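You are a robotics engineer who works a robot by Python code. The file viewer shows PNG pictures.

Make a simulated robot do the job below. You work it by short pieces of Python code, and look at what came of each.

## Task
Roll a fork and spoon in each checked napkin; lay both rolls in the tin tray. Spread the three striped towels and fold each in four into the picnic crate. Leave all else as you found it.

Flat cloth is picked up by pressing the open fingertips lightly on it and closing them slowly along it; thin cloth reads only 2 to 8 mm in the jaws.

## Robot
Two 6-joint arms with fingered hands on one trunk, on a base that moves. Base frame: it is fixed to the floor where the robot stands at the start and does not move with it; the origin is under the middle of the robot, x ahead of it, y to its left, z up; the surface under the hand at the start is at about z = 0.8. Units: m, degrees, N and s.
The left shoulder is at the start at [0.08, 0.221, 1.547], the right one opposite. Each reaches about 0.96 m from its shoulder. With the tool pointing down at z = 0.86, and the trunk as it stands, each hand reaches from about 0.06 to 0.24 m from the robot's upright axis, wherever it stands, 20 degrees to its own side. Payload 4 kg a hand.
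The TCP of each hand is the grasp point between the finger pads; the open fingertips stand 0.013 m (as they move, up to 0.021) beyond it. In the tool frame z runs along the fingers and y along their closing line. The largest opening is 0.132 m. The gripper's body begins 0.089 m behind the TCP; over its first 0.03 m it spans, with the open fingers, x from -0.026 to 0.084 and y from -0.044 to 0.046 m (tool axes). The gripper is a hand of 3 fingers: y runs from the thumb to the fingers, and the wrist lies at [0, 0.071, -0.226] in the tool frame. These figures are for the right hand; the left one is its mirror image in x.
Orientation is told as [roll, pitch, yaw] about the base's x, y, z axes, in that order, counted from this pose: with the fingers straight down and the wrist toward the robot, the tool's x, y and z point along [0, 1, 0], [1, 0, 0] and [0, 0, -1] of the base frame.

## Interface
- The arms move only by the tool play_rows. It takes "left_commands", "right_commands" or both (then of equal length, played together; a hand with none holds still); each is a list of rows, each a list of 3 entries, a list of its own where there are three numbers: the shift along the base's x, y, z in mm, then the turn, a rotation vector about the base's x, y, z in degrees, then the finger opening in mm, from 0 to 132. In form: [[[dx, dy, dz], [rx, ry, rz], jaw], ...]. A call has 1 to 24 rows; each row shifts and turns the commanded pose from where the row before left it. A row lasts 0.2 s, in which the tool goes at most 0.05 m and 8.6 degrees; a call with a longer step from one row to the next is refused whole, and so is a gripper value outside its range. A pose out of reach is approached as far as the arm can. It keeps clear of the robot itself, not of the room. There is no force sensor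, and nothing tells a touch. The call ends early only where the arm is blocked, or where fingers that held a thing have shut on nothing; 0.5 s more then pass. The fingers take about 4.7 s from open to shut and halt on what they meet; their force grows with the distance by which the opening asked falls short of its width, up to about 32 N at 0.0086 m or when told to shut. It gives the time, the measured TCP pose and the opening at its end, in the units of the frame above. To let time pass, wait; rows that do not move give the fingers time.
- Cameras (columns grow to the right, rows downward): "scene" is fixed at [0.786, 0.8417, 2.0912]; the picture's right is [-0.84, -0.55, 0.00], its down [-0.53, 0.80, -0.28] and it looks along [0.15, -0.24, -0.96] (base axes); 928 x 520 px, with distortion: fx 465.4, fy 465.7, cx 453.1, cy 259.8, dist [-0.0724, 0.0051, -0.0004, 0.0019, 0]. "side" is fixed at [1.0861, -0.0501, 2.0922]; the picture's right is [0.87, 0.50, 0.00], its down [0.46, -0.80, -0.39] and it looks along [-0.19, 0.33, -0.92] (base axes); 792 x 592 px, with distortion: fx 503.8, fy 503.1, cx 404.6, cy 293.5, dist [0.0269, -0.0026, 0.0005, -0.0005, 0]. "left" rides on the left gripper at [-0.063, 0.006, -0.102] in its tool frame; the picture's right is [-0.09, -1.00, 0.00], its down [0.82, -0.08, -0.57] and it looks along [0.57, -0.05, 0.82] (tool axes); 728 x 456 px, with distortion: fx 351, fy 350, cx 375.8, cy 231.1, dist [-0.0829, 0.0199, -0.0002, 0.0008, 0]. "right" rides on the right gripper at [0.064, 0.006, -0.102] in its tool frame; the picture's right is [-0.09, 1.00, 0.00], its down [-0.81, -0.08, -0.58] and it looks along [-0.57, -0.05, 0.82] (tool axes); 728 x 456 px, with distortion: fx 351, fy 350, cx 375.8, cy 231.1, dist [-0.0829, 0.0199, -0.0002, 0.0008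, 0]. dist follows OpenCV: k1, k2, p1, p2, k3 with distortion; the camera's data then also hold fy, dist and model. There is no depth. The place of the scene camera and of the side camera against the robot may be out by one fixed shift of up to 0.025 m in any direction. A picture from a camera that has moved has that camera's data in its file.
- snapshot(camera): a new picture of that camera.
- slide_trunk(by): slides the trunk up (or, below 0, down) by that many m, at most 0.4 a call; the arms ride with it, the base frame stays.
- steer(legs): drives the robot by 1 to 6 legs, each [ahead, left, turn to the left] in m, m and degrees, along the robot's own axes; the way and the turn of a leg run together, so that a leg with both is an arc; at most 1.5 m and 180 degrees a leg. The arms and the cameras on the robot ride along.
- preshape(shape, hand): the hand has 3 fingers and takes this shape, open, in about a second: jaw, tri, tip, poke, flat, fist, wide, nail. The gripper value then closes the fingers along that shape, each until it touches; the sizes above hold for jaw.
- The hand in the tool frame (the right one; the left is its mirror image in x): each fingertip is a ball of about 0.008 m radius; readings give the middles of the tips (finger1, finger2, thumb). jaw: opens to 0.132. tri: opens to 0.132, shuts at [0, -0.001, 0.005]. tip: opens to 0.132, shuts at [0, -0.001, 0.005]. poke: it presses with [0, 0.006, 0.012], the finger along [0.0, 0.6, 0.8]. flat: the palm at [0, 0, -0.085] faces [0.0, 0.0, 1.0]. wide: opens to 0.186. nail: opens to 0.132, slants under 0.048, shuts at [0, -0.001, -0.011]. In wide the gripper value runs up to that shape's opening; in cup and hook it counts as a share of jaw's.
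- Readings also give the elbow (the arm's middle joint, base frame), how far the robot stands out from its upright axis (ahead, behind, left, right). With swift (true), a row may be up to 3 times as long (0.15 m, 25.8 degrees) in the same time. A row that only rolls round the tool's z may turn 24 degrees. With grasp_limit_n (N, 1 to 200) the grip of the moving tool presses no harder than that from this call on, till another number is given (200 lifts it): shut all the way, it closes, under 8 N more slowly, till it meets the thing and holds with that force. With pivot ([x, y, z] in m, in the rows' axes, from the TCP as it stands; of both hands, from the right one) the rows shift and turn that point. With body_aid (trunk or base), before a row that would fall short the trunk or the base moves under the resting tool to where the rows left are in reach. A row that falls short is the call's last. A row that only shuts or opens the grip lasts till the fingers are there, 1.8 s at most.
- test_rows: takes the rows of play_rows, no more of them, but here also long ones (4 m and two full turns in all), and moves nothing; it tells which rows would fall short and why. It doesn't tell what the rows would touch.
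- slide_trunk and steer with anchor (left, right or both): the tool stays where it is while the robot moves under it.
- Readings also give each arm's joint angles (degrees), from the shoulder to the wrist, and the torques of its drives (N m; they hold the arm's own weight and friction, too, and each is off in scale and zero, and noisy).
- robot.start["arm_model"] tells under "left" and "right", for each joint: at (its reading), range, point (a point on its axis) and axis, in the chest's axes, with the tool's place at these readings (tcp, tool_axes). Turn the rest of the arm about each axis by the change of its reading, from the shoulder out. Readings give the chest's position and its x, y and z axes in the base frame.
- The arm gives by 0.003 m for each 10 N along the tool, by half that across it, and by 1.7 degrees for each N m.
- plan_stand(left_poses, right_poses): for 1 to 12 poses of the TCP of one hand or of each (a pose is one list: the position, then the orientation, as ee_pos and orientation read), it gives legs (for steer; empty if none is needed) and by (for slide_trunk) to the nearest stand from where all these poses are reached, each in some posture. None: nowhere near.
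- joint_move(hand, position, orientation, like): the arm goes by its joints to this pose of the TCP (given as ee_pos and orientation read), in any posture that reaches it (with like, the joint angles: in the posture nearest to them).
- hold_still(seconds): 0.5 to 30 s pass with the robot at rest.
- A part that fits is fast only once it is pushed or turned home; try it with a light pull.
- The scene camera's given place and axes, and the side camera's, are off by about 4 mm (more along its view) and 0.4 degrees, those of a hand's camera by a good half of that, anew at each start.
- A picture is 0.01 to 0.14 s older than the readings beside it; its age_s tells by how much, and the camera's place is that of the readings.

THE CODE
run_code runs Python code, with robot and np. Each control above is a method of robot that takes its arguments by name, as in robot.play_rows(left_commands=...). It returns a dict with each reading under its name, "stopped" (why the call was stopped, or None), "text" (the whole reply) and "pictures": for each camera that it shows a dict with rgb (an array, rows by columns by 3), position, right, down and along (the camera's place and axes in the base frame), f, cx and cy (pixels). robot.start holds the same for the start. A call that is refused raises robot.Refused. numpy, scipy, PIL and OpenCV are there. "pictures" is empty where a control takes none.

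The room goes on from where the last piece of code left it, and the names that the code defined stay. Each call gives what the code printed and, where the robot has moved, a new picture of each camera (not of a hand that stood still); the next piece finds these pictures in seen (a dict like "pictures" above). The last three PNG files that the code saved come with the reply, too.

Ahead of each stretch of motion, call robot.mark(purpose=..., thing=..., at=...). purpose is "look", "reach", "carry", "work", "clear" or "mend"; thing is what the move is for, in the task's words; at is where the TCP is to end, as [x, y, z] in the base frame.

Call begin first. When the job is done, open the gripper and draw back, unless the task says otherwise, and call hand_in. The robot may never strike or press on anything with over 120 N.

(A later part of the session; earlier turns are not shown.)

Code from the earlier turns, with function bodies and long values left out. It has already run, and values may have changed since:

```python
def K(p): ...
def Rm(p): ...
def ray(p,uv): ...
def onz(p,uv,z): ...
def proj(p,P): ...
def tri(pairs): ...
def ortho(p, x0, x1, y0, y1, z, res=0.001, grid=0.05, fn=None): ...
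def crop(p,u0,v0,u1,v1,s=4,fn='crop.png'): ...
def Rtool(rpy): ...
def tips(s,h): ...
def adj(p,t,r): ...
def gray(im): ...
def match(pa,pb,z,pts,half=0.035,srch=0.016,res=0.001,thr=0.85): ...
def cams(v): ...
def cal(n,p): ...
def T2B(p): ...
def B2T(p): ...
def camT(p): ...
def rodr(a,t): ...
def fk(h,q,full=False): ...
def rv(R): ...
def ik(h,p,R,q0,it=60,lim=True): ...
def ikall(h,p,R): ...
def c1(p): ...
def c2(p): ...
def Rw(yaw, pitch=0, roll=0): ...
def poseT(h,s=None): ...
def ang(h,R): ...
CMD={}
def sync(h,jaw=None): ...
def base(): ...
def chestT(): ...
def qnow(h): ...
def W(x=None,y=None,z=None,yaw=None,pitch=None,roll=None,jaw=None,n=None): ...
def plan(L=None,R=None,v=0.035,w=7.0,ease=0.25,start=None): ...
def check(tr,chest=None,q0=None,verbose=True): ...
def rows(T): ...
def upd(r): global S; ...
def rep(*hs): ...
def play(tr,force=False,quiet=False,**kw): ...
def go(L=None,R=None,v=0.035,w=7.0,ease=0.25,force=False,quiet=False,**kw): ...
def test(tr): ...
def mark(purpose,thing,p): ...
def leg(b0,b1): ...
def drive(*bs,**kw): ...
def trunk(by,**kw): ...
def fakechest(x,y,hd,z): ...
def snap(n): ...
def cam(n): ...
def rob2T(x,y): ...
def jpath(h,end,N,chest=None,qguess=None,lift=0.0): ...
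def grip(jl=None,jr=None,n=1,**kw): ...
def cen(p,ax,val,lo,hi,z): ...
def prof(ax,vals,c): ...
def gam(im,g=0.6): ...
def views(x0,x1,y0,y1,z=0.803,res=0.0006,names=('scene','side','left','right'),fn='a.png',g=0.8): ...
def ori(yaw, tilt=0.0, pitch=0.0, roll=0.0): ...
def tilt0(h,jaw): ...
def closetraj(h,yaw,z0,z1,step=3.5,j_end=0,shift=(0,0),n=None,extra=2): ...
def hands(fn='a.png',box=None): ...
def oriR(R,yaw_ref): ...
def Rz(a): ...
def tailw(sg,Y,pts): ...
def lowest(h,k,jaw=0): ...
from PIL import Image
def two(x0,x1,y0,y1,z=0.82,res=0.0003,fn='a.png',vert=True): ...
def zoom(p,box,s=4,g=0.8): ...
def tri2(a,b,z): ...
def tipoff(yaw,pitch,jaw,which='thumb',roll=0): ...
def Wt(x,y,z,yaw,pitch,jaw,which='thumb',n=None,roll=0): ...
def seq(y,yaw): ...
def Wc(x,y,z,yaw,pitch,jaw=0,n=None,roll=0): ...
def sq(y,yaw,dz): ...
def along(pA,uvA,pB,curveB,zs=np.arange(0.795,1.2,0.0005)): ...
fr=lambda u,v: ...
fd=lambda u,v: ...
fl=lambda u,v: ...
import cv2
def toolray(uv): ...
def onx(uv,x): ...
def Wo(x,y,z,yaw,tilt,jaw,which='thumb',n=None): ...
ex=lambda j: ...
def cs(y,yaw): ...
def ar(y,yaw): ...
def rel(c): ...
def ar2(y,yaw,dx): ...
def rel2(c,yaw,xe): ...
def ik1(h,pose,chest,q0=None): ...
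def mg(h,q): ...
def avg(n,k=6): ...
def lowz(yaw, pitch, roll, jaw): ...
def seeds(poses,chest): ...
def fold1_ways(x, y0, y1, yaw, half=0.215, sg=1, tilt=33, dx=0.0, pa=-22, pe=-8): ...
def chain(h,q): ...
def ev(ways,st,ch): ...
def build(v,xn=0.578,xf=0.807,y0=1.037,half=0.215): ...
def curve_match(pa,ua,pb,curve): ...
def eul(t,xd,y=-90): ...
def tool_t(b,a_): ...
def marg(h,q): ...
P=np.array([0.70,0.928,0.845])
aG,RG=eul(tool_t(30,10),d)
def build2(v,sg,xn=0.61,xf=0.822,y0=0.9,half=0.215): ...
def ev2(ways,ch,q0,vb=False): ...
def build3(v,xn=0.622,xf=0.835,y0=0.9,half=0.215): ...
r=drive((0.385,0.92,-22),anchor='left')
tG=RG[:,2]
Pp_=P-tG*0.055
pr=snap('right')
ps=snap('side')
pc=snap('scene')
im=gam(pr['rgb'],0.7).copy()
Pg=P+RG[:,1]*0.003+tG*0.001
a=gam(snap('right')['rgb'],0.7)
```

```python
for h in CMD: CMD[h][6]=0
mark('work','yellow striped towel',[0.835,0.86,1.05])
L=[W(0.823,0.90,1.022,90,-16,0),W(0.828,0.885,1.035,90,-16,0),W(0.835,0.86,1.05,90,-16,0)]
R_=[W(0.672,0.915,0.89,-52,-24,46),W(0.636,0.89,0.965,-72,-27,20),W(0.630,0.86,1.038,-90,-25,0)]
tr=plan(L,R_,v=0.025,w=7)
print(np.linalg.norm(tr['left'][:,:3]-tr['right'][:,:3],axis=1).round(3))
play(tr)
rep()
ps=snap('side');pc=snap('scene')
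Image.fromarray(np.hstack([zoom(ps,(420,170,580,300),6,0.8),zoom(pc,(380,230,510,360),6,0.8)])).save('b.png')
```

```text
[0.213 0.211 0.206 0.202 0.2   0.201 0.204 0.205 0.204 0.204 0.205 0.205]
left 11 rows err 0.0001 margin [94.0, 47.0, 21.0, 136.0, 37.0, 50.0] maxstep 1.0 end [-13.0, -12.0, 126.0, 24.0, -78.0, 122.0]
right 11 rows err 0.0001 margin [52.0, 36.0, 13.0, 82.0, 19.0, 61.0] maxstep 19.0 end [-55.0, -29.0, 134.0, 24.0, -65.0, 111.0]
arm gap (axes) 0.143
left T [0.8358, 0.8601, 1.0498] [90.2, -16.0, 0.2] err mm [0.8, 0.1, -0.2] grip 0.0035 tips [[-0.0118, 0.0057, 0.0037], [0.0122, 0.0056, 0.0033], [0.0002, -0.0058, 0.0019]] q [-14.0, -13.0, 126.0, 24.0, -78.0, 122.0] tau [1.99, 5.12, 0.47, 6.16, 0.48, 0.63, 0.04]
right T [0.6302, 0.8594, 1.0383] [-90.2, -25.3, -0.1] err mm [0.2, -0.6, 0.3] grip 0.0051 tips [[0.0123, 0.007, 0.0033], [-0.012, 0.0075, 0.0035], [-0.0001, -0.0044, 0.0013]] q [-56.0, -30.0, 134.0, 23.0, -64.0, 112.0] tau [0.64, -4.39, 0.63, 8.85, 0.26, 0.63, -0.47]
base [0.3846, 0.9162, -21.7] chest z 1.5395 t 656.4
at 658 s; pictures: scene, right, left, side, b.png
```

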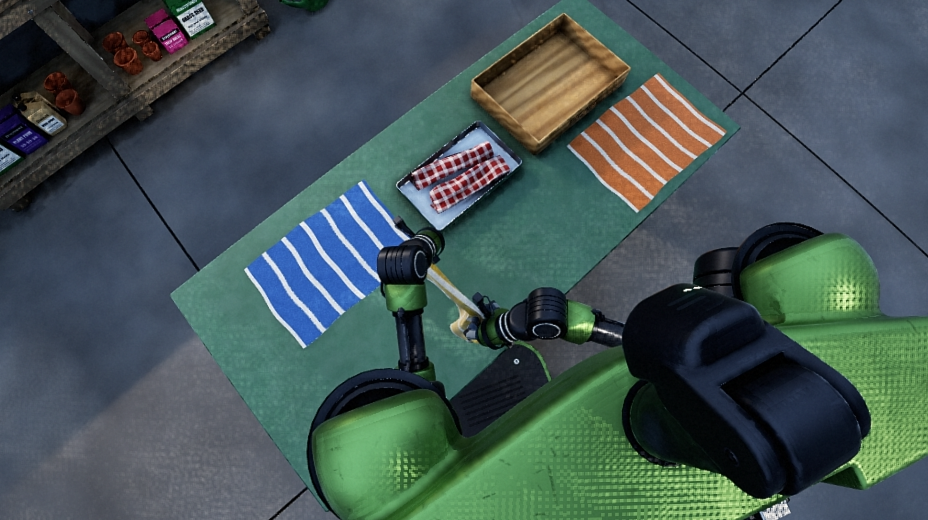

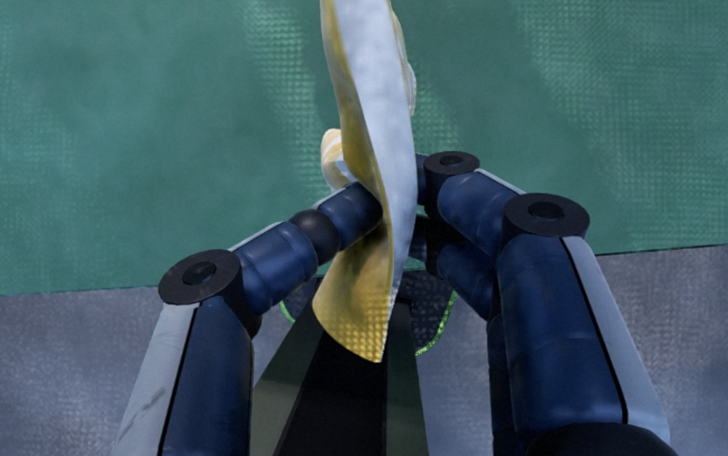

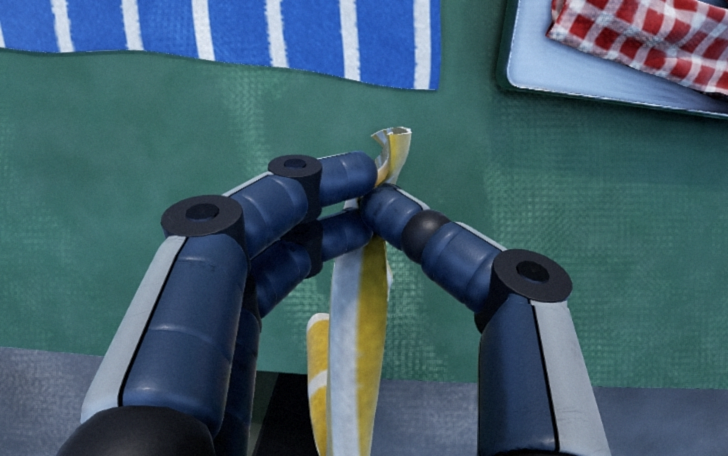

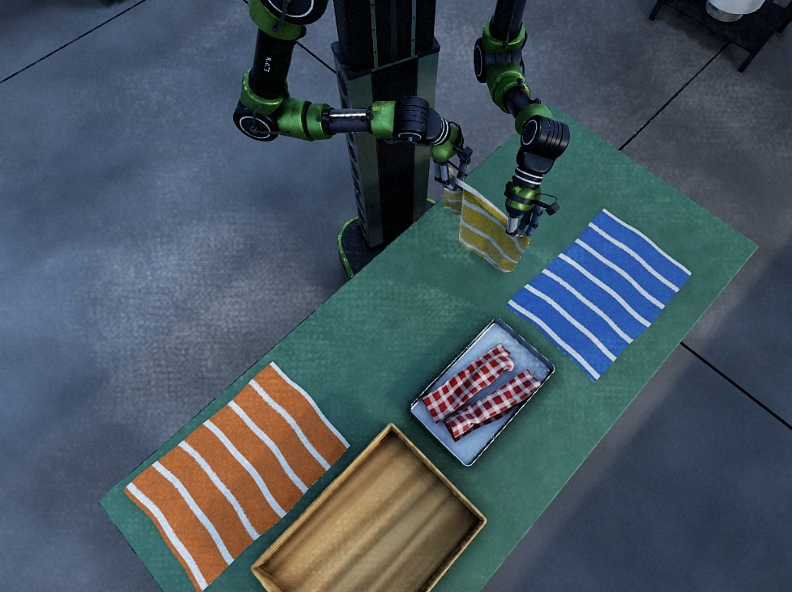

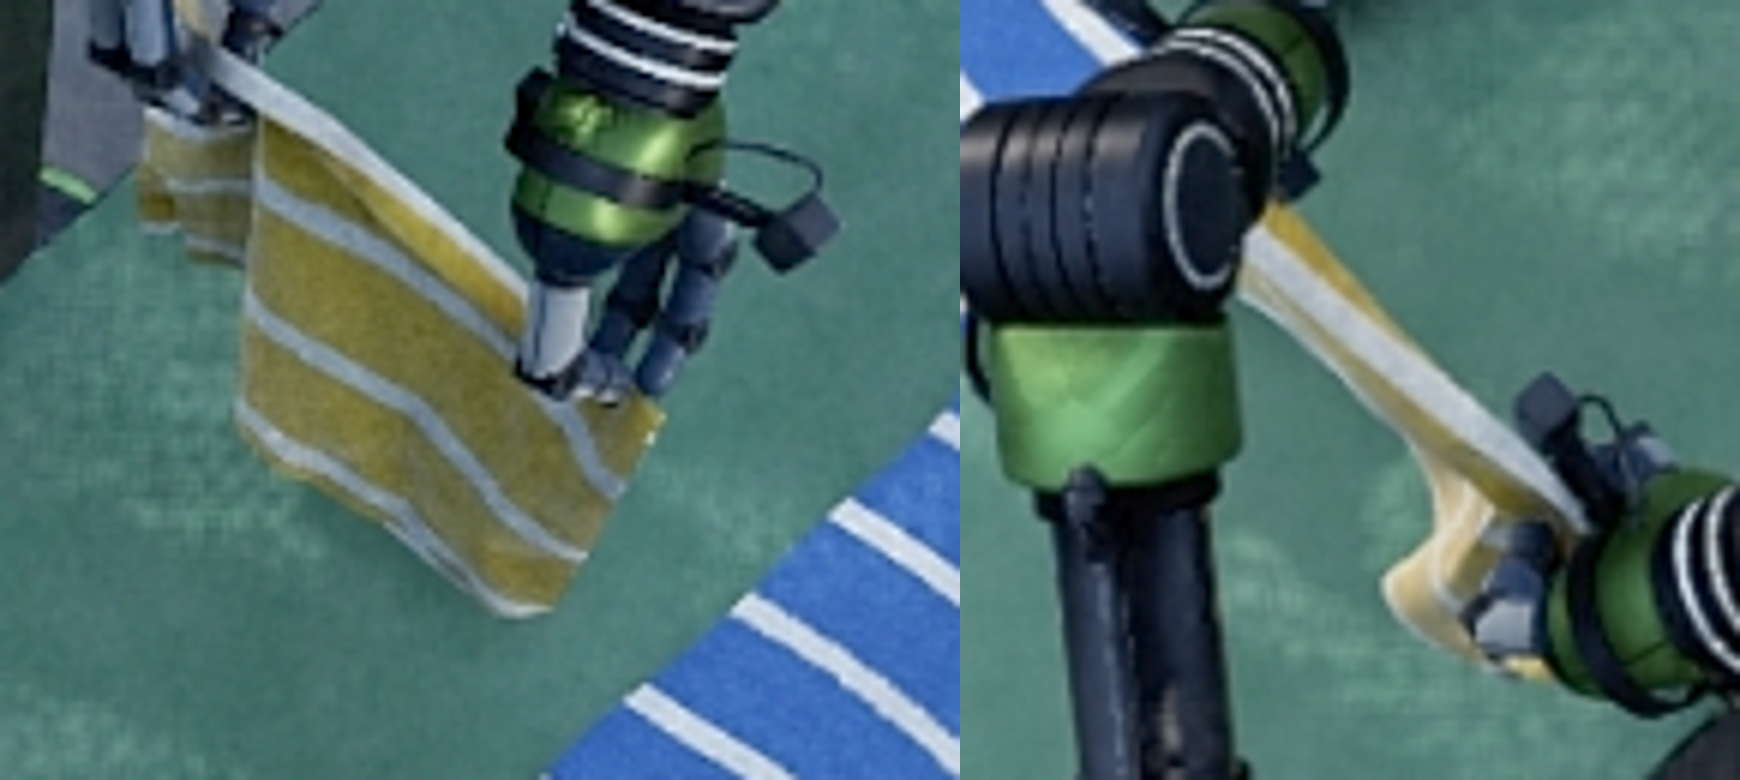

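```python
def onY(p,uv,Y):
    dd=ray(p,uv)[0];o=np.array(p['position']);return o+dd*(Y-o[1])/dd[1]
for u in [(548,610),(500,614),(385,520),(245,440),(662,412),(235,70)]:
    print(u,onY(ps,(420+u[0]/6,170+u[1]/6),0.86).round(3))
q0={'left':qnow('left'),'right':qnow('right')};b0=base()
for y1 in (0.85,0.89,0.93):
  for paL,peL,paR,peR in ((-16,-10,-30,-20),(-5,0,-10,-10),(0,0,-5,-5),(0,5,0,0),(5,5,5,5),(0,0,0,-10),(-5,5,0,-5)):
    print(y1,paL,peL,paR,peR,np.round(ev2(*build3([*b0,1.54,y1,paL,peL,paR,peR],xn=0.635,xf=0.84),q0),3))
```

```text
(548, 610) [0.851 0.86  0.849]
(500, 614) [0.831 0.86  0.814]
(385, 520) [0.761 0.86  0.813]
(245, 440) [0.677 0.86  0.783]
(662, 412) [0.859 0.86  1.042]
(235, 70) [0.634 0.86  1.045]
0.85 -16 -10 -30 -20 [4.783 0.    0.151]
0.85 -5 0 -10 -10 [-1.     0.04   0.131]
0.85 0 0 -5 -5 [-1.     0.062  0.125]
0.85 0 5 0 0 [-1.     0.083  0.109]
0.85 5 5 5 5 [-1.     0.103  0.102]
0.85 0 0 0 -10 [-1.     0.083  0.109]
0.85 -5 5 0 -5 [-1.     0.083  0.099]
0.89 -16 -10 -30 -20 [12.534  0.     0.151]
0.89 -5 0 -10 -10 [0.    0.001 0.143]
0.89 0 0 -5 -5 [-1.     0.024  0.136]
0.89 0 5 0 0 [-1.     0.047  0.118]
0.89 5 5 5 5 [-1.     0.069  0.11 ]
0.89 0 0 0 -10 [-1.     0.047  0.118]
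0.89 -5 5 0 -5 [-1.     0.047  0.109]
0.93 -16 -10 -30 -20 [10.781  0.     0.137]
0.93 -5 0 -10 -10 [6.276 0.    0.13 ]
0.93 0 0 -5 -5 [2.258 0.    0.124]
0.93 0 5 0 0 [-1.     0.01   0.131]
0.93 5 5 5 5 [-1.     0.033  0.122]
0.93 0 0 0 -10 [-1.     0.01   0.131]
0.93 -5 5 0 -5 [-1.     0.01   0.122]
at 658 s; pictures: none, as the robot has not moved
```

```python
ch=chestT()
def pair(pL,pR,ch=None,q0=q0):
    ch=ch or chestT()
    ql,el=ik1('left',pL,ch,q0['left']);qr,er=ik1('right',pR,ch,q0['right'])
    gap=np.linalg.norm(chain('left',ql)[:,None]-chain('right',qr)[None],axis=2).min()
    return 'e %.3f mL %.0f mR %.0f gap %.3f'%(max(el,er),marg('left',ql),marg('right',qr),gap),qr.round().tolist()
for Y in (0.72,0.78,0.84):
  for pL,pR in ((-16,-10),(0,-10),(0,0),(10,0),(10,10)):
    print('hang',Y,pL,pR,*pair([0.838,Y,1.03,90,pL,0],[0.632,Y,1.02,-90,pR,0]))
for Y in (0.95,1.0,1.05):
  for pL,pR in ((-10,-20),(0,-20),(10,-20),(10,-10),(0,-10)):
    print('end',Y,pL,pR,*pair([0.838,Y,0.825,90,pL,-32],[0.632,Y,0.825,-90,pR,-32]))
```

```text
hang 0.72 -16 -10 e 0.000 mL 36 mR 14 gap 0.122 [-13.0, -24.0, 130.0, 42.0, -101.0, 87.0]
hang 0.72 0 -10 e 0.000 mL 34 mR 14 gap 0.154 [-13.0, -24.0, 130.0, 42.0, -101.0, 87.0]
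hang 0.72 0 0 e 0.000 mL 34 mR 6 gap 0.136 [-14.0, -17.0, 126.0, 42.0, -109.0, 97.0]
hang 0.72 10 0 e 0.000 mL 30 mR 6 gap 0.150 [-14.0, -17.0, 126.0, 42.0, -109.0, 97.0]
hang 0.72 10 10 e 0.011 mL 30 mR 0 gap 0.127 [-15.0, -11.0, 120.0, 44.0, -115.0, 105.0]
hang 0.78 -16 -10 e 0.000 mL 32 mR 17 gap 0.122 [-28.0, -24.0, 130.0, 39.0, -91.0, 99.0]
hang 0.78 0 -10 e 0.000 mL 31 mR 17 gap 0.154 [-28.0, -24.0, 130.0, 39.0, -91.0, 99.0]
hang 0.78 0 0 e 0.000 mL 31 mR 14 gap 0.136 [-27.0, -18.0, 126.0, 41.0, -101.0, 106.0]
hang 0.78 10 0 e 0.000 mL 25 mR 14 gap 0.150 [-27.0, -18.0, 126.0, 41.0, -101.0, 106.0]
hang 0.78 10 10 e 0.000 mL 25 mR 6 gap 0.131 [-27.0, -11.0, 121.0, 44.0, -109.0, 113.0]
hang 0.84 -16 -10 e 0.000 mL 26 mR 18 gap 0.122 [-43.0, -22.0, 129.0, 34.0, -83.0, 111.0]
hang 0.84 0 -10 e 0.000 mL 27 mR 18 gap 0.154 [-43.0, -22.0, 129.0, 34.0, -83.0, 111.0]
hang 0.84 0 0 e 0.000 mL 27 mR 21 gap 0.136 [-40.0, -16.0, 125.0, 38.0, -94.0, 116.0]
hang 0.84 10 0 e 0.000 mL 20 mR 21 gap 0.150 [-40.0, -16.0, 125.0, 38.0, -94.0, 116.0]
hang 0.84 10 10 e 0.000 mL 20 mR 13 gap 0.131 [-38.0, -10.0, 119.0, 42.0, -102.0, 121.0]
end 0.95 -10 -20 e 0.000 mL 33 mR 25 gap 0.127 [-82.0, 1.0, 74.0, -10.0, -60.0, 142.0]
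end 0.95 0 -20 e 0.000 mL 27 mR 25 gap 0.141 [-82.0, 1.0, 74.0, -10.0, -60.0, 142.0]
end 0.95 10 -20 e 0.000 mL 22 mR 25 gap 0.161 [-82.0, 1.0, 74.0, -10.0, -60.0, 142.0]
end 0.95 10 -10 e 0.000 mL 22 mR 29 gap 0.137 [-78.0, 4.0, 72.0, -2.0, -65.0, 140.0]
end 0.95 0 -10 e 0.000 mL 27 mR 29 gap 0.121 [-78.0, 4.0, 72.0, -2.0, -65.0, 140.0]
end 1.0 -10 -20 e 0.000 mL 24 mR 21 gap 0.104 [-86.0, 8.0, 66.0, -11.0, -59.0, 146.0]
end 1.0 0 -20 e 0.000 mL 19 mR 21 gap 0.120 [-86.0, 8.0, 66.0, -11.0, -59.0, 146.0]
end 1.0 10 -20 e 0.000 mL 15 mR 21 gap 0.146 [-86.0, 8.0, 66.0, -11.0, -59.0, 146.0]
end 1.0 10 -10 e 0.000 mL 15 mR 25 gap 0.119 [-82.0, 12.0, 63.0, -2.0, -63.0, 145.0]
end 1.0 0 -10 e 0.000 mL 19 mR 25 gap 0.100 [-82.0, 12.0, 63.0, -2.0, -63.0, 145.0]
end 1.05 -10 -20 e 0.000 mL 17 mR 18 gap 0.096 [-89.0, 17.0, 54.0, -12.0, -56.0, 150.0]
end 1.05 0 -20 e 0.000 mL 13 mR 18 gap 0.115 [-89.0, 17.0, 54.0, -12.0, -56.0, 150.0]
end 1.05 10 -20 e 0.000 mL 9 mR 18 gap 0.144 [-89.0, 17.0, 54.0, -12.0, -56.0, 150.0]
end 1.05 10 -10 e 0.000 mL 9 mR 22 gap 0.114 [-85.0, 20.0, 50.0, -3.0, -59.0, 148.0]
end 1.05 0 -10 e 0.000 mL 13 mR 22 gap 0.091 [-85.0, 20.0, 50.0, -3.0, -59.0, 148.0]
at 658 s; pictures: none, as the robot has not moved
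```

```python
mark('work','yellow striped towel',[0.838,0.76,1.055])
go([W(0.837,0.80,1.055,90,-6,0),W(0.838,0.76,1.055,90,1,0)],[W(0.631,0.80,1.047,-90,-8,0),W(0.631,0.76,1.049,-90,3,0)],v=0.025,w=6)
rep()
ps=snap('side');pc=snap('scene')
Image.fromarray(np.hstack([zoom(ps,(390,190,550,320),6,0.8),zoom(pc,(400,210,530,340),6,0.8)])).save('b.png')
```

```text
left 6 rows err 0.0000 margin [88.0, 54.0, 21.0, 134.0, 28.0, 35.0] maxstep 4.0 end [-19.0, 6.0, 109.0, 30.0, -87.0, 137.0]
right 6 rows err 0.0000 margin [52.0, 37.0, 12.0, 121.0, 5.0, 61.0] maxstep 9.0 end [-23.0, -15.0, 129.0, 43.0, -110.0, 109.0]
arm gap (axes) 0.133
left T [0.8392, 0.7601, 1.0548] [90.2, 0.9, -0.1] err mm [1.2, 0.1, -0.2] grip 0.0035 tips [[-0.0118, 0.0057, 0.0037], [0.0122, 0.0056, 0.0033], [0.0002, -0.0058, 0.0019]] q [-19.0, 5.0, 110.0, 29.0, -87.0, 138.0] tau [0.83, 9.25, 0.02, 6.38, 0.44, 0.5, 0.17]
right T [0.6316, 0.7605, 1.0484] [-90.1, 3.0, 0.0] err mm [0.6, 0.5, -0.6] grip 0.0051 tips [[0.0123, 0.007, 0.0033], [-0.012, 0.0075, 0.0035], [-0.0001, -0.0044, 0.0013]] q [-23.0, -15.0, 130.0, 43.0, -110.0, 109.0] tau [-0.71, -2.03, 1.47, 8.43, 0.29, 0.29, -0.33]
base [0.3846, 0.9162, -21.7] chest z 1.5395 t 660.1
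at 661 s; pictures: scene, right, left, side, b.png
```

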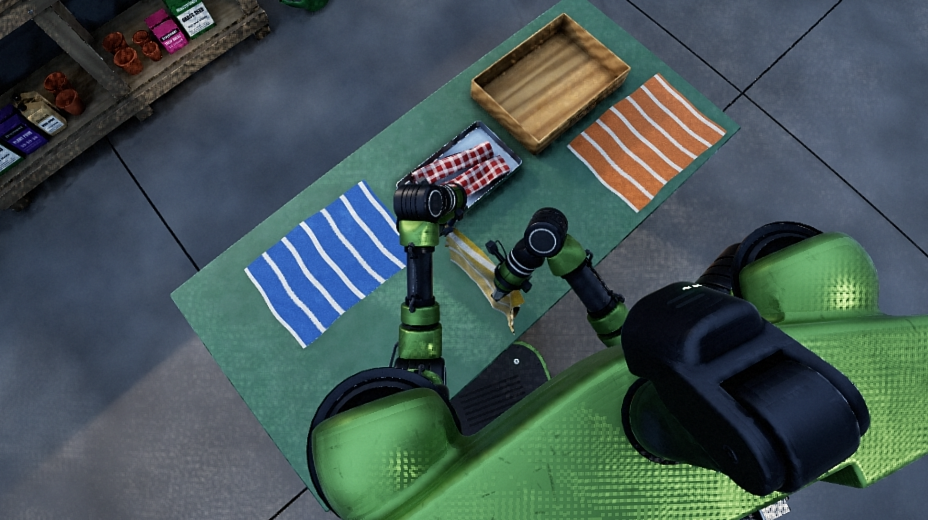

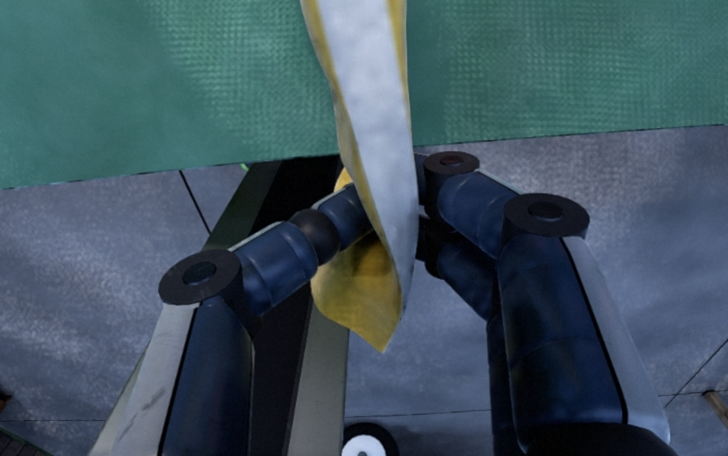

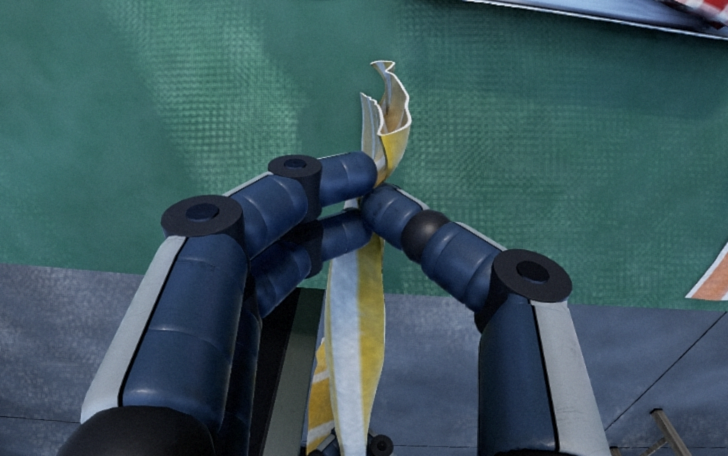

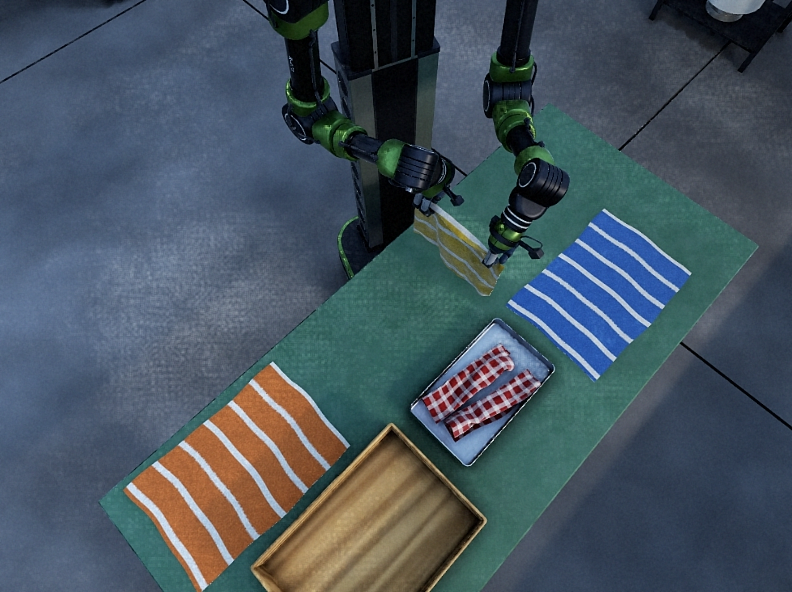

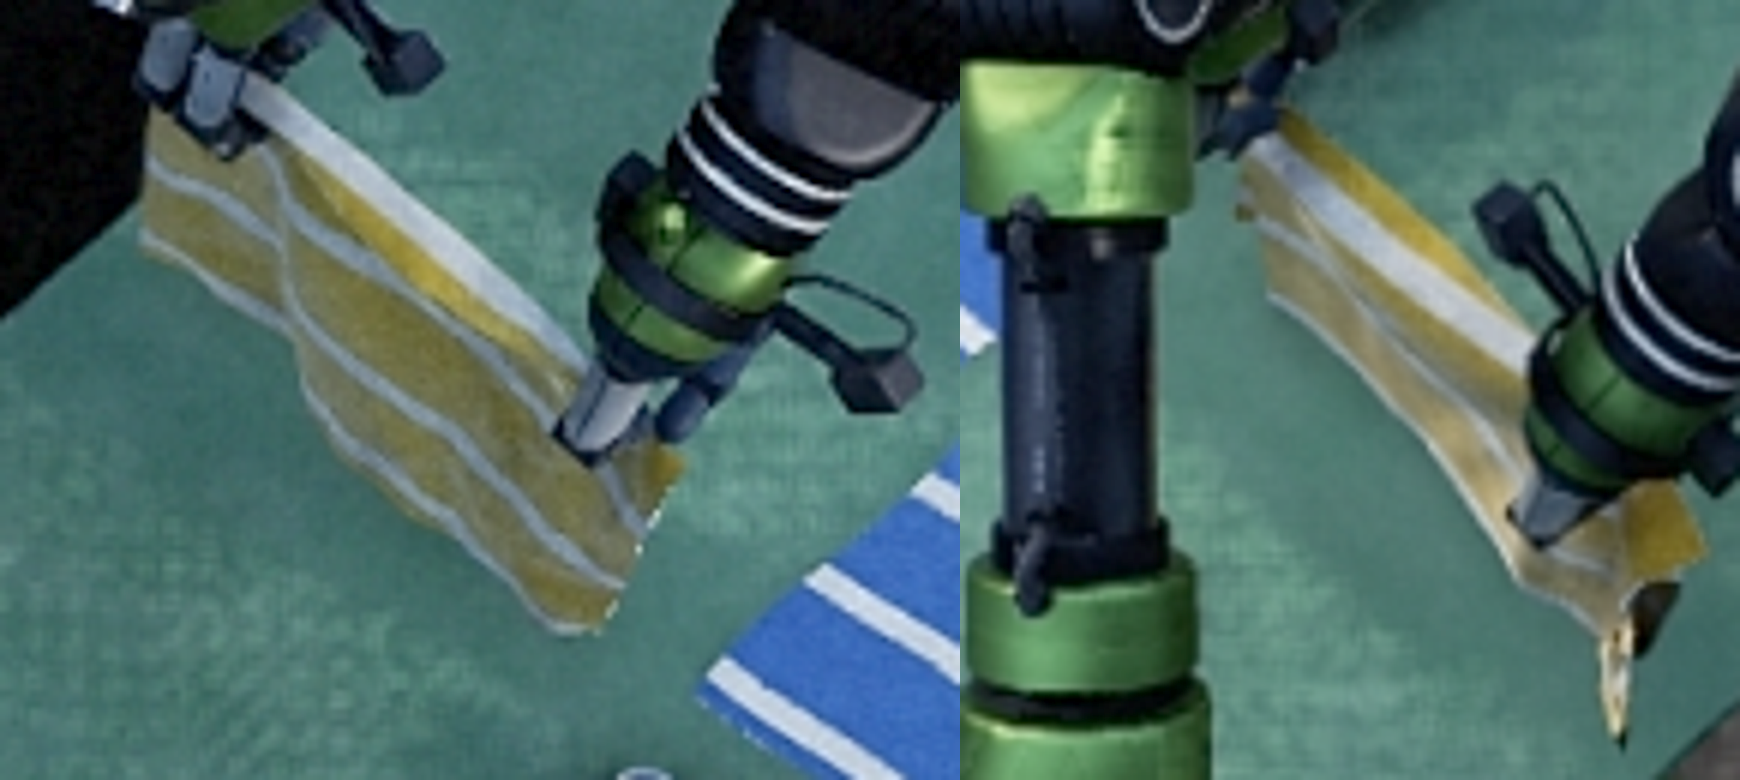

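```python
Ys=[0.775,0.835,0.90,0.96,0.995,1.0];ro=[-3,-11,-21,-29,-32,-32]
pL=[1,2,4,7,9,9];pR=[3,2,-3,-11,-18,-18]
zfL=0.8135-lowz(90,9,-32,0);zfR=0.8135-lowz(-90,-18,-32,0);print(zfL,zfR)
zL=[1.025,0.97,0.915,0.865,zfL+0.01,zfL];zR=[1.017,0.961,0.907,0.861,zfR+0.01,zfR];dY=[0,0.002,0.005,0.009,0.012,0.012]
L=[W(0.838,Ys[i],zL[i],90,pL[i],ro[i],n=2 if i==5 else None) for i in range(6)]
R_=[W(0.632,Ys[i]-dY[i],zR[i],-90,pR[i],ro[i]) for i in range(6)]
tr=plan(L,R_,v=0.028,w=6);ok,Q=check(tr)
g=min(np.linalg.norm(chain('left',a)[:,None]-chain('right',b)[None],axis=2).min() for a,b in zip(Q['left'],Q['right']))
assert ok and g>0.125
mark('work','yellow striped towel',[0.838,1.0,zfL])
play(tr,quiet=True);rep()
views(0.52,0.92,0.68,1.1,0.805,0.0006,fn='a.png')
```

```text
0.8235193576010611 0.8209655207857907
left 16 rows err 0.0000 margin [71.0, 57.0, 38.0, 97.0, 15.0, 35.0] maxstep 9.0 end [36.0, 3.0, 59.0, 64.0, -100.0, 65.0]
right 16 rows err 0.0000 margin [23.0, 50.0, 18.0, 121.0, 5.0, 27.0] maxstep 8.0 end [-84.0, 7.0, 66.0, -9.0, -59.0, 145.0]
arm gap (axes) 0.120
Traceback (most recent call last):
  File "code227", line 9, in <module>
    assert ok and g>0.125
           ^^^^^^^^^^^^^^
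AssertionError
at 661 s; pictures: none, as the robot has not moved
```

```python
def gaps(Q): return np.array([np.linalg.norm(chain('left',a)[:,None]-chain('right',b)[None],axis=2).min() for a,b in zip(Q['left'],Q['right'])])
print(gaps(Q).round(3))
pL=[2,5,8,10,10,10];pR=[3,0,-8,-15,-19,-19]
zfL=0.8135-lowz(90,10,-32,0);zfR=0.8135-lowz(-90,-19,-32,0)
zL=[1.025,0.97,0.915,0.865,zfL+0.01,zfL];zR=[1.017,0.961,0.907,0.861,zfR+0.01,zfR]
L=[W(0.838,Ys[i],zL[i],90,pL[i],ro[i],n=2 if i==5 else None) for i in range(6)]
R_=[W(0.632,Ys[i]-dY[i],zR[i],-90,pR[i],ro[i]) for i in range(6)]
tr=plan(L,R_,v=0.028,w=6);ok,Q=check(tr);print(gaps(Q).round(3))
assert ok and gaps(Q).min()>0.128
mark('work','yellow striped towel',[0.838,1.0,zfL])
play(tr,quiet=True);rep()
views(0.52,0.92,0.68,1.1,0.805,0.0006,fn='a.png')
```

```text
[0.133 0.133 0.132 0.133 0.134 0.135 0.137 0.141 0.146 0.151 0.136 0.12
 0.12  0.138 0.144 0.146 0.146]
left 16 rows err 0.0000 margin [71.0, 59.0, 38.0, 98.0, 15.0, 35.0] maxstep 8.0 end [36.0, 4.0, 58.0, 64.0, -100.0, 65.0]
right 16 rows err 0.0000 margin [22.0, 50.0, 18.0, 121.0, 5.0, 27.0] maxstep 8.0 end [-85.0, 7.0, 67.0, -10.0, -59.0, 145.0]
arm gap (axes) 0.128
[0.133 0.133 0.134 0.135 0.138 0.142 0.147 0.154 0.161 0.157 0.14  0.128
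 0.129 0.142 0.149 0.152 0.152]
Traceback (most recent call last):
  File "code228", line 9, in <module>
    assert ok and gaps(Q).min()>0.128
           ^^^^^^^^^^^^^^^^^^^^^^^^^^
AssertionError
at 661 s; pictures: none, as the robot has not moved
```

```python
mark('work','yellow striped towel',[0.838,1.0,zfL])
play(tr,quiet=True);rep()
views(0.52,0.92,0.68,1.1,0.805,0.0006,fn='a.png')
```

```text
left T [0.8383, 1.0001, 0.8235] [90.1, 9.9, -31.9] err mm [0.3, 0.1, -0.2] grip 0.0035 tips [[-0.0118, 0.0057, 0.0037], [0.0122, 0.0056, 0.0033], [-0.0001, -0.0045, 0.0015]] q [36.0, 3.0, 60.0, 64.0, -100.0, 66.0] tau [0.79, 7.37, 0.31, 4.7, 1.03, -0.2, 0.16]
right T [0.6326, 0.9886, 0.8205] [-90.1, -18.9, -31.9] err mm [0.6, 0.6, -0.4] grip 0.0051 tips [[0.0123, 0.007, 0.0033], [-0.012, 0.0075, 0.0035], [-0.0001, -0.0044, 0.0013]] q [-85.0, 7.0, 67.0, -10.0, -59.0, 146.0] tau [-0.56, 3.2, 1.37, 7.95, -0.26, 0.27, -0.34]
base [0.3846, 0.9162, -21.7] chest z 1.5395 t 666.3
at 666 s; pictures: scene, right, left, side, a.png
```

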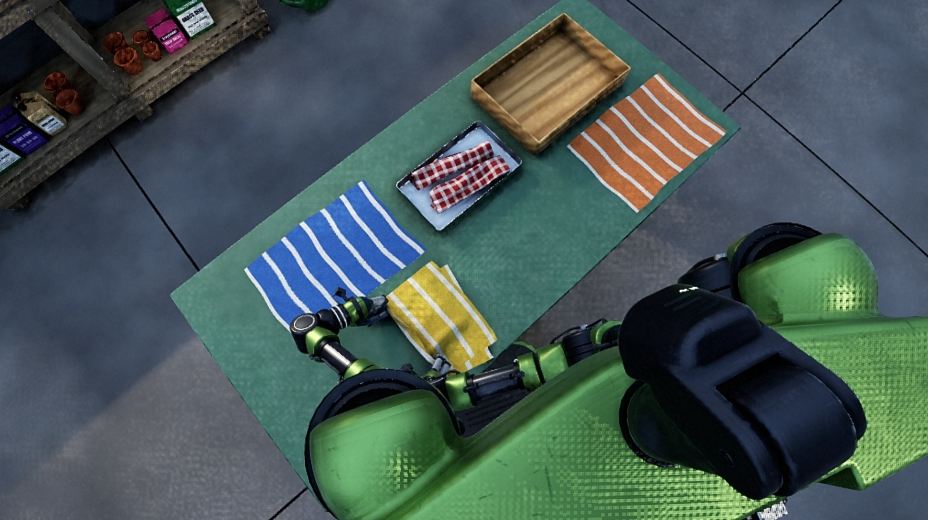

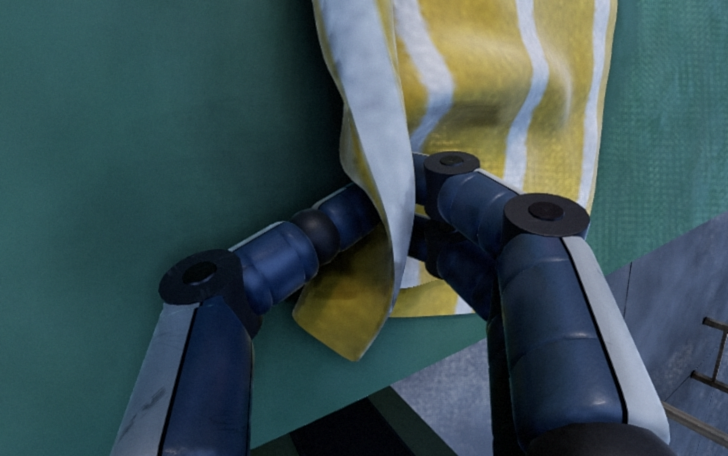

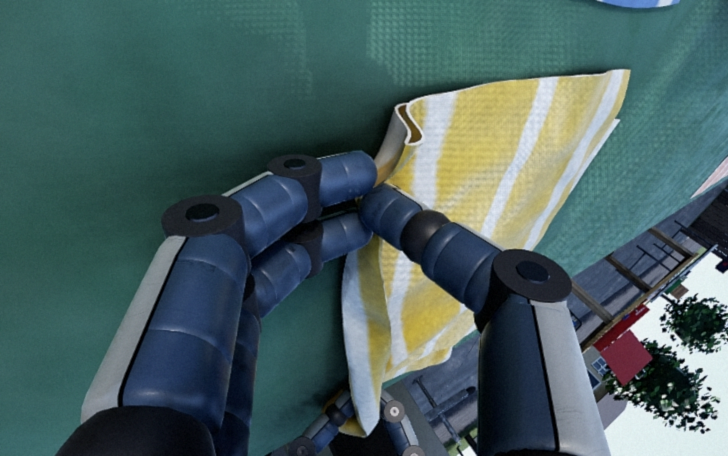

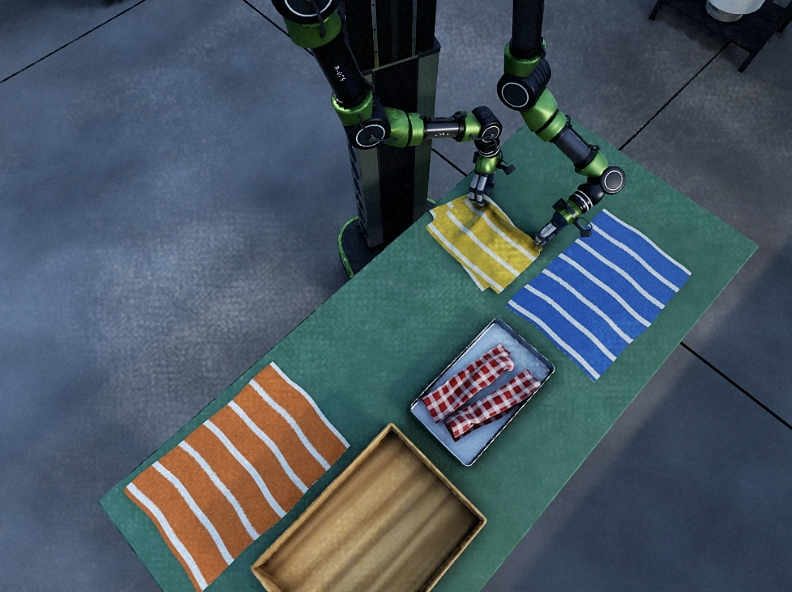

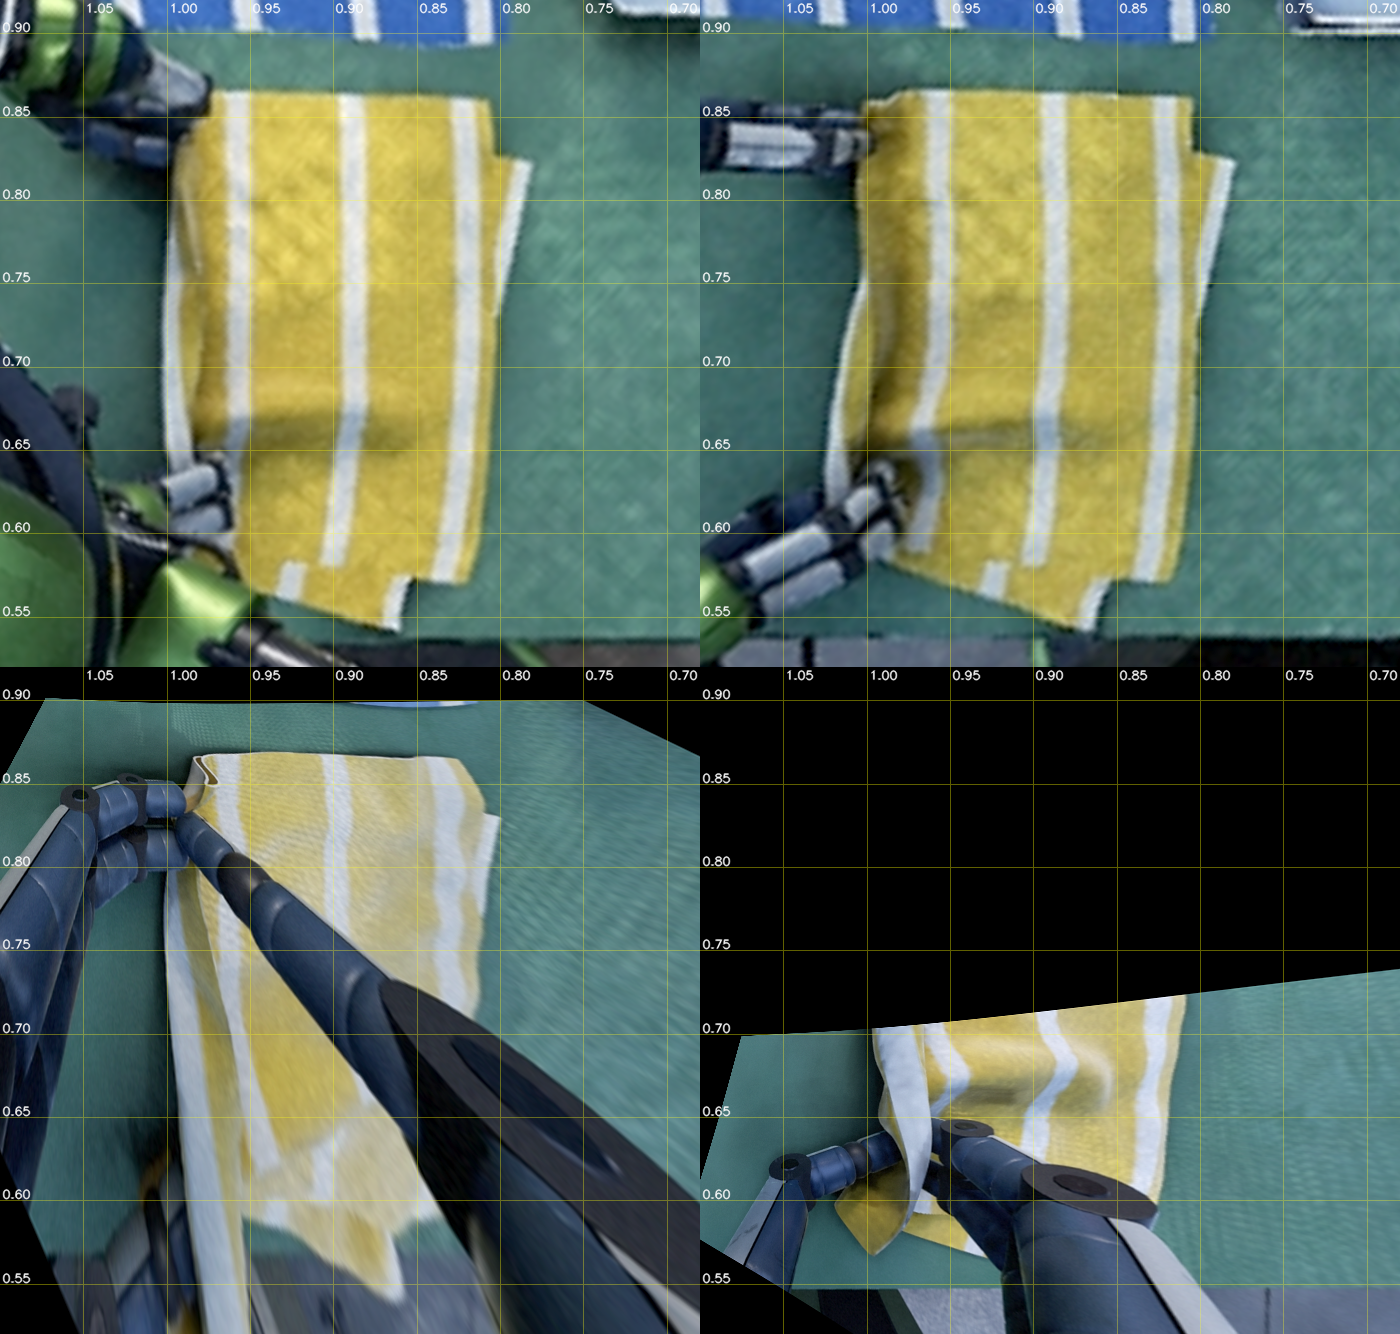

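```python
mark('clear','yellow striped towel',[0.838,1.04,0.87])
zl=0.8125-lowz(90,10,-32,20);zr=0.8125-lowz(-90,-19,-32,22);print(zl,zr)
L=[W(0.838,1.002,zl,90,10,-32,20,n=3),W(jaw=20,n=2),W(0.838,1.035,zl+0.002,90,10,-28,n=2),W(0.838,1.04,0.87,90,8,-12)]
R_=[W(0.632,0.991,zr,-90,-19,-32,22),W(jaw=22),W(0.632,1.032,zr+0.002,-90,-19,-28),W(0.625,1.035,0.87,-90,-20,-12)]
tr=plan(L,R_,v=0.02,w=6,ease=0.1);ok,Q=check(tr);print(gaps(Q).round(3))
assert ok and gaps(Q).min()>0.12
play(tr,quiet=True);rep()
views(0.52,0.92,0.72,1.1,0.805,0.0005,fn='a.png')
```

```text
0.8279815125339658 0.825775846932101
left 11 rows err 0.0001 margin [68.0, 61.0, 56.0, 100.0, 12.0, 90.0] maxstep 9.0 end [32.0, -5.0, 87.0, 50.0, -99.0, 82.0]
right 11 rows err 0.0000 margin [21.0, 65.0, 62.0, 154.0, 55.0, 25.0] maxstep 8.0 end [-84.0, -1.0, 85.0, -0.0, -51.0, 143.0]
arm gap (axes) 0.111
[0.152 0.15  0.147 0.146 0.146 0.146 0.145 0.137 0.13  0.12  0.111 0.112]
Traceback (most recent call last):
  File "code230", line 6, in <module>
    assert ok and gaps(Q).min()>0.12
           ^^^^^^^^^^^^^^^^^^^^^^^^^
AssertionError
at 666 s; pictures: none, as the robot has not moved
```

```python
L[-1]=W(0.842,1.035,0.872,90,12,-28);R_[-1]=W(0.622,1.03,0.872,-90,-22,-28)
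tr=plan(L,R_,v=0.02,w=6,ease=0.1);ok,Q=check(tr);print(gaps(Q).round(3))
assert ok and gaps(Q).min()>0.125
play(tr,quiet=True);rep()
views(0.52,0.92,0.72,1.1,0.805,0.0005,fn='a.png')
```

```text
left 10 rows err 0.0001 margin [68.0, 67.0, 56.0, 100.0, 8.0, 96.0] maxstep 5.0 end [39.0, 1.0, 72.0, 61.0, -107.0, 76.0]
right 10 rows err 0.0001 margin [18.0, 72.0, 62.0, 153.0, 51.0, 24.0] maxstep 7.0 end [-89.0, 6.0, 77.0, -11.0, -64.0, 148.0]
arm gap (axes) 0.100
[0.152 0.149 0.147 0.146 0.146 0.146 0.142 0.133 0.128 0.115 0.1  ]
Traceback (most recent call last):
  File "code231", line 3, in <module>
    assert ok and gaps(Q).min()>0.125
           ^^^^^^^^^^^^^^^^^^^^^^^^^^
AssertionError
at 666 s; pictures: none, as the robot has not moved
```

```python
a,b=chain('left',Q['left'][-1]),chain('right',Q['right'][-1]); D=np.linalg.norm(a[:,None]-b[None],axis=2); print(np.unravel_index(D.argmin(),D.shape))
L=[W(0.838,1.002,zl,90,10,-32,20,n=3),W(jaw=20,n=2),W(0.838,1.03,zl+0.002,90,10,-28,n=2),W(0.842,1.025,0.855,90,12,-24),W(0.845,0.96,0.89,90,6,-10)]
R_=[W(0.632,0.991,zr,-90,-19,-32,22),W(jaw=22),W(0.632,1.028,zr+0.002,-90,-20,-26),W(0.625,1.018,0.858,-90,-22,-18),W(0.61,0.95,0.89,-90,-15,-4)]
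tr=plan(L,R_,v=0.025,w=6,ease=0.1);ok,Q=check(tr);print(gaps(Q).round(3))
assert ok and gaps(Q).min()>0.12
mark('clear','yellow striped towel',[0.845,0.96,0.89])
play(tr,quiet=True);rep()
views(0.52,0.92,0.72,1.1,0.805,0.0005,fn='a.png')
```

```text
(np.int64(0), np.int64(7))
left 13 rows err 0.0001 margin [68.0, 59.0, 55.0, 100.0, 12.0, 78.0] maxstep 6.0 end [17.0, -7.0, 92.0, 50.0, -88.0, 94.0]
right 13 rows err 0.0001 margin [21.0, 50.0, 44.0, 147.0, 55.0, 25.0] maxstep 11.0 end [-72.0, -16.0, 103.0, 17.0, -52.0, 127.0]
arm gap (axes) 0.131
[0.152 0.15  0.147 0.146 0.146 0.146 0.145 0.139 0.135 0.131 0.136 0.15
 0.169 0.184]
left T [0.8454, 0.9597, 0.8901] [90.0, 6.0, -9.8] err mm [0.4, -0.3, 0.1] grip 0.0199 tips [[-0.0118, 0.0182, 0.0051], [0.0122, 0.0181, 0.005], [0.0005, -0.0196, 0.0048]] q [17.0, -8.0, 94.0, 50.0, -88.0, 94.0] tau [2.76, 5.72, -0.1, 5.79, 0.97, 0.08, 0.15]
right T [0.6108, 0.9506, 0.8901] [-90.1, -15.0, -4.0] err mm [0.8, 0.6, 0.1] grip 0.0218 tips [[0.012, 0.0186, 0.0054], [-0.0119, 0.0191, 0.0044], [-0.0006, -0.0194, 0.0049]] q [-72.0, -16.0, 103.0, 16.0, -52.0, 128.0] tau [-0.89, -1.58, 1.51, 9.46, 0.14, 0.63, -0.32]
base [0.3846, 0.9162, -21.7] chest z 1.5395 t 669.9
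at 670 s; pictures: scene, right, left, side, a.png
```

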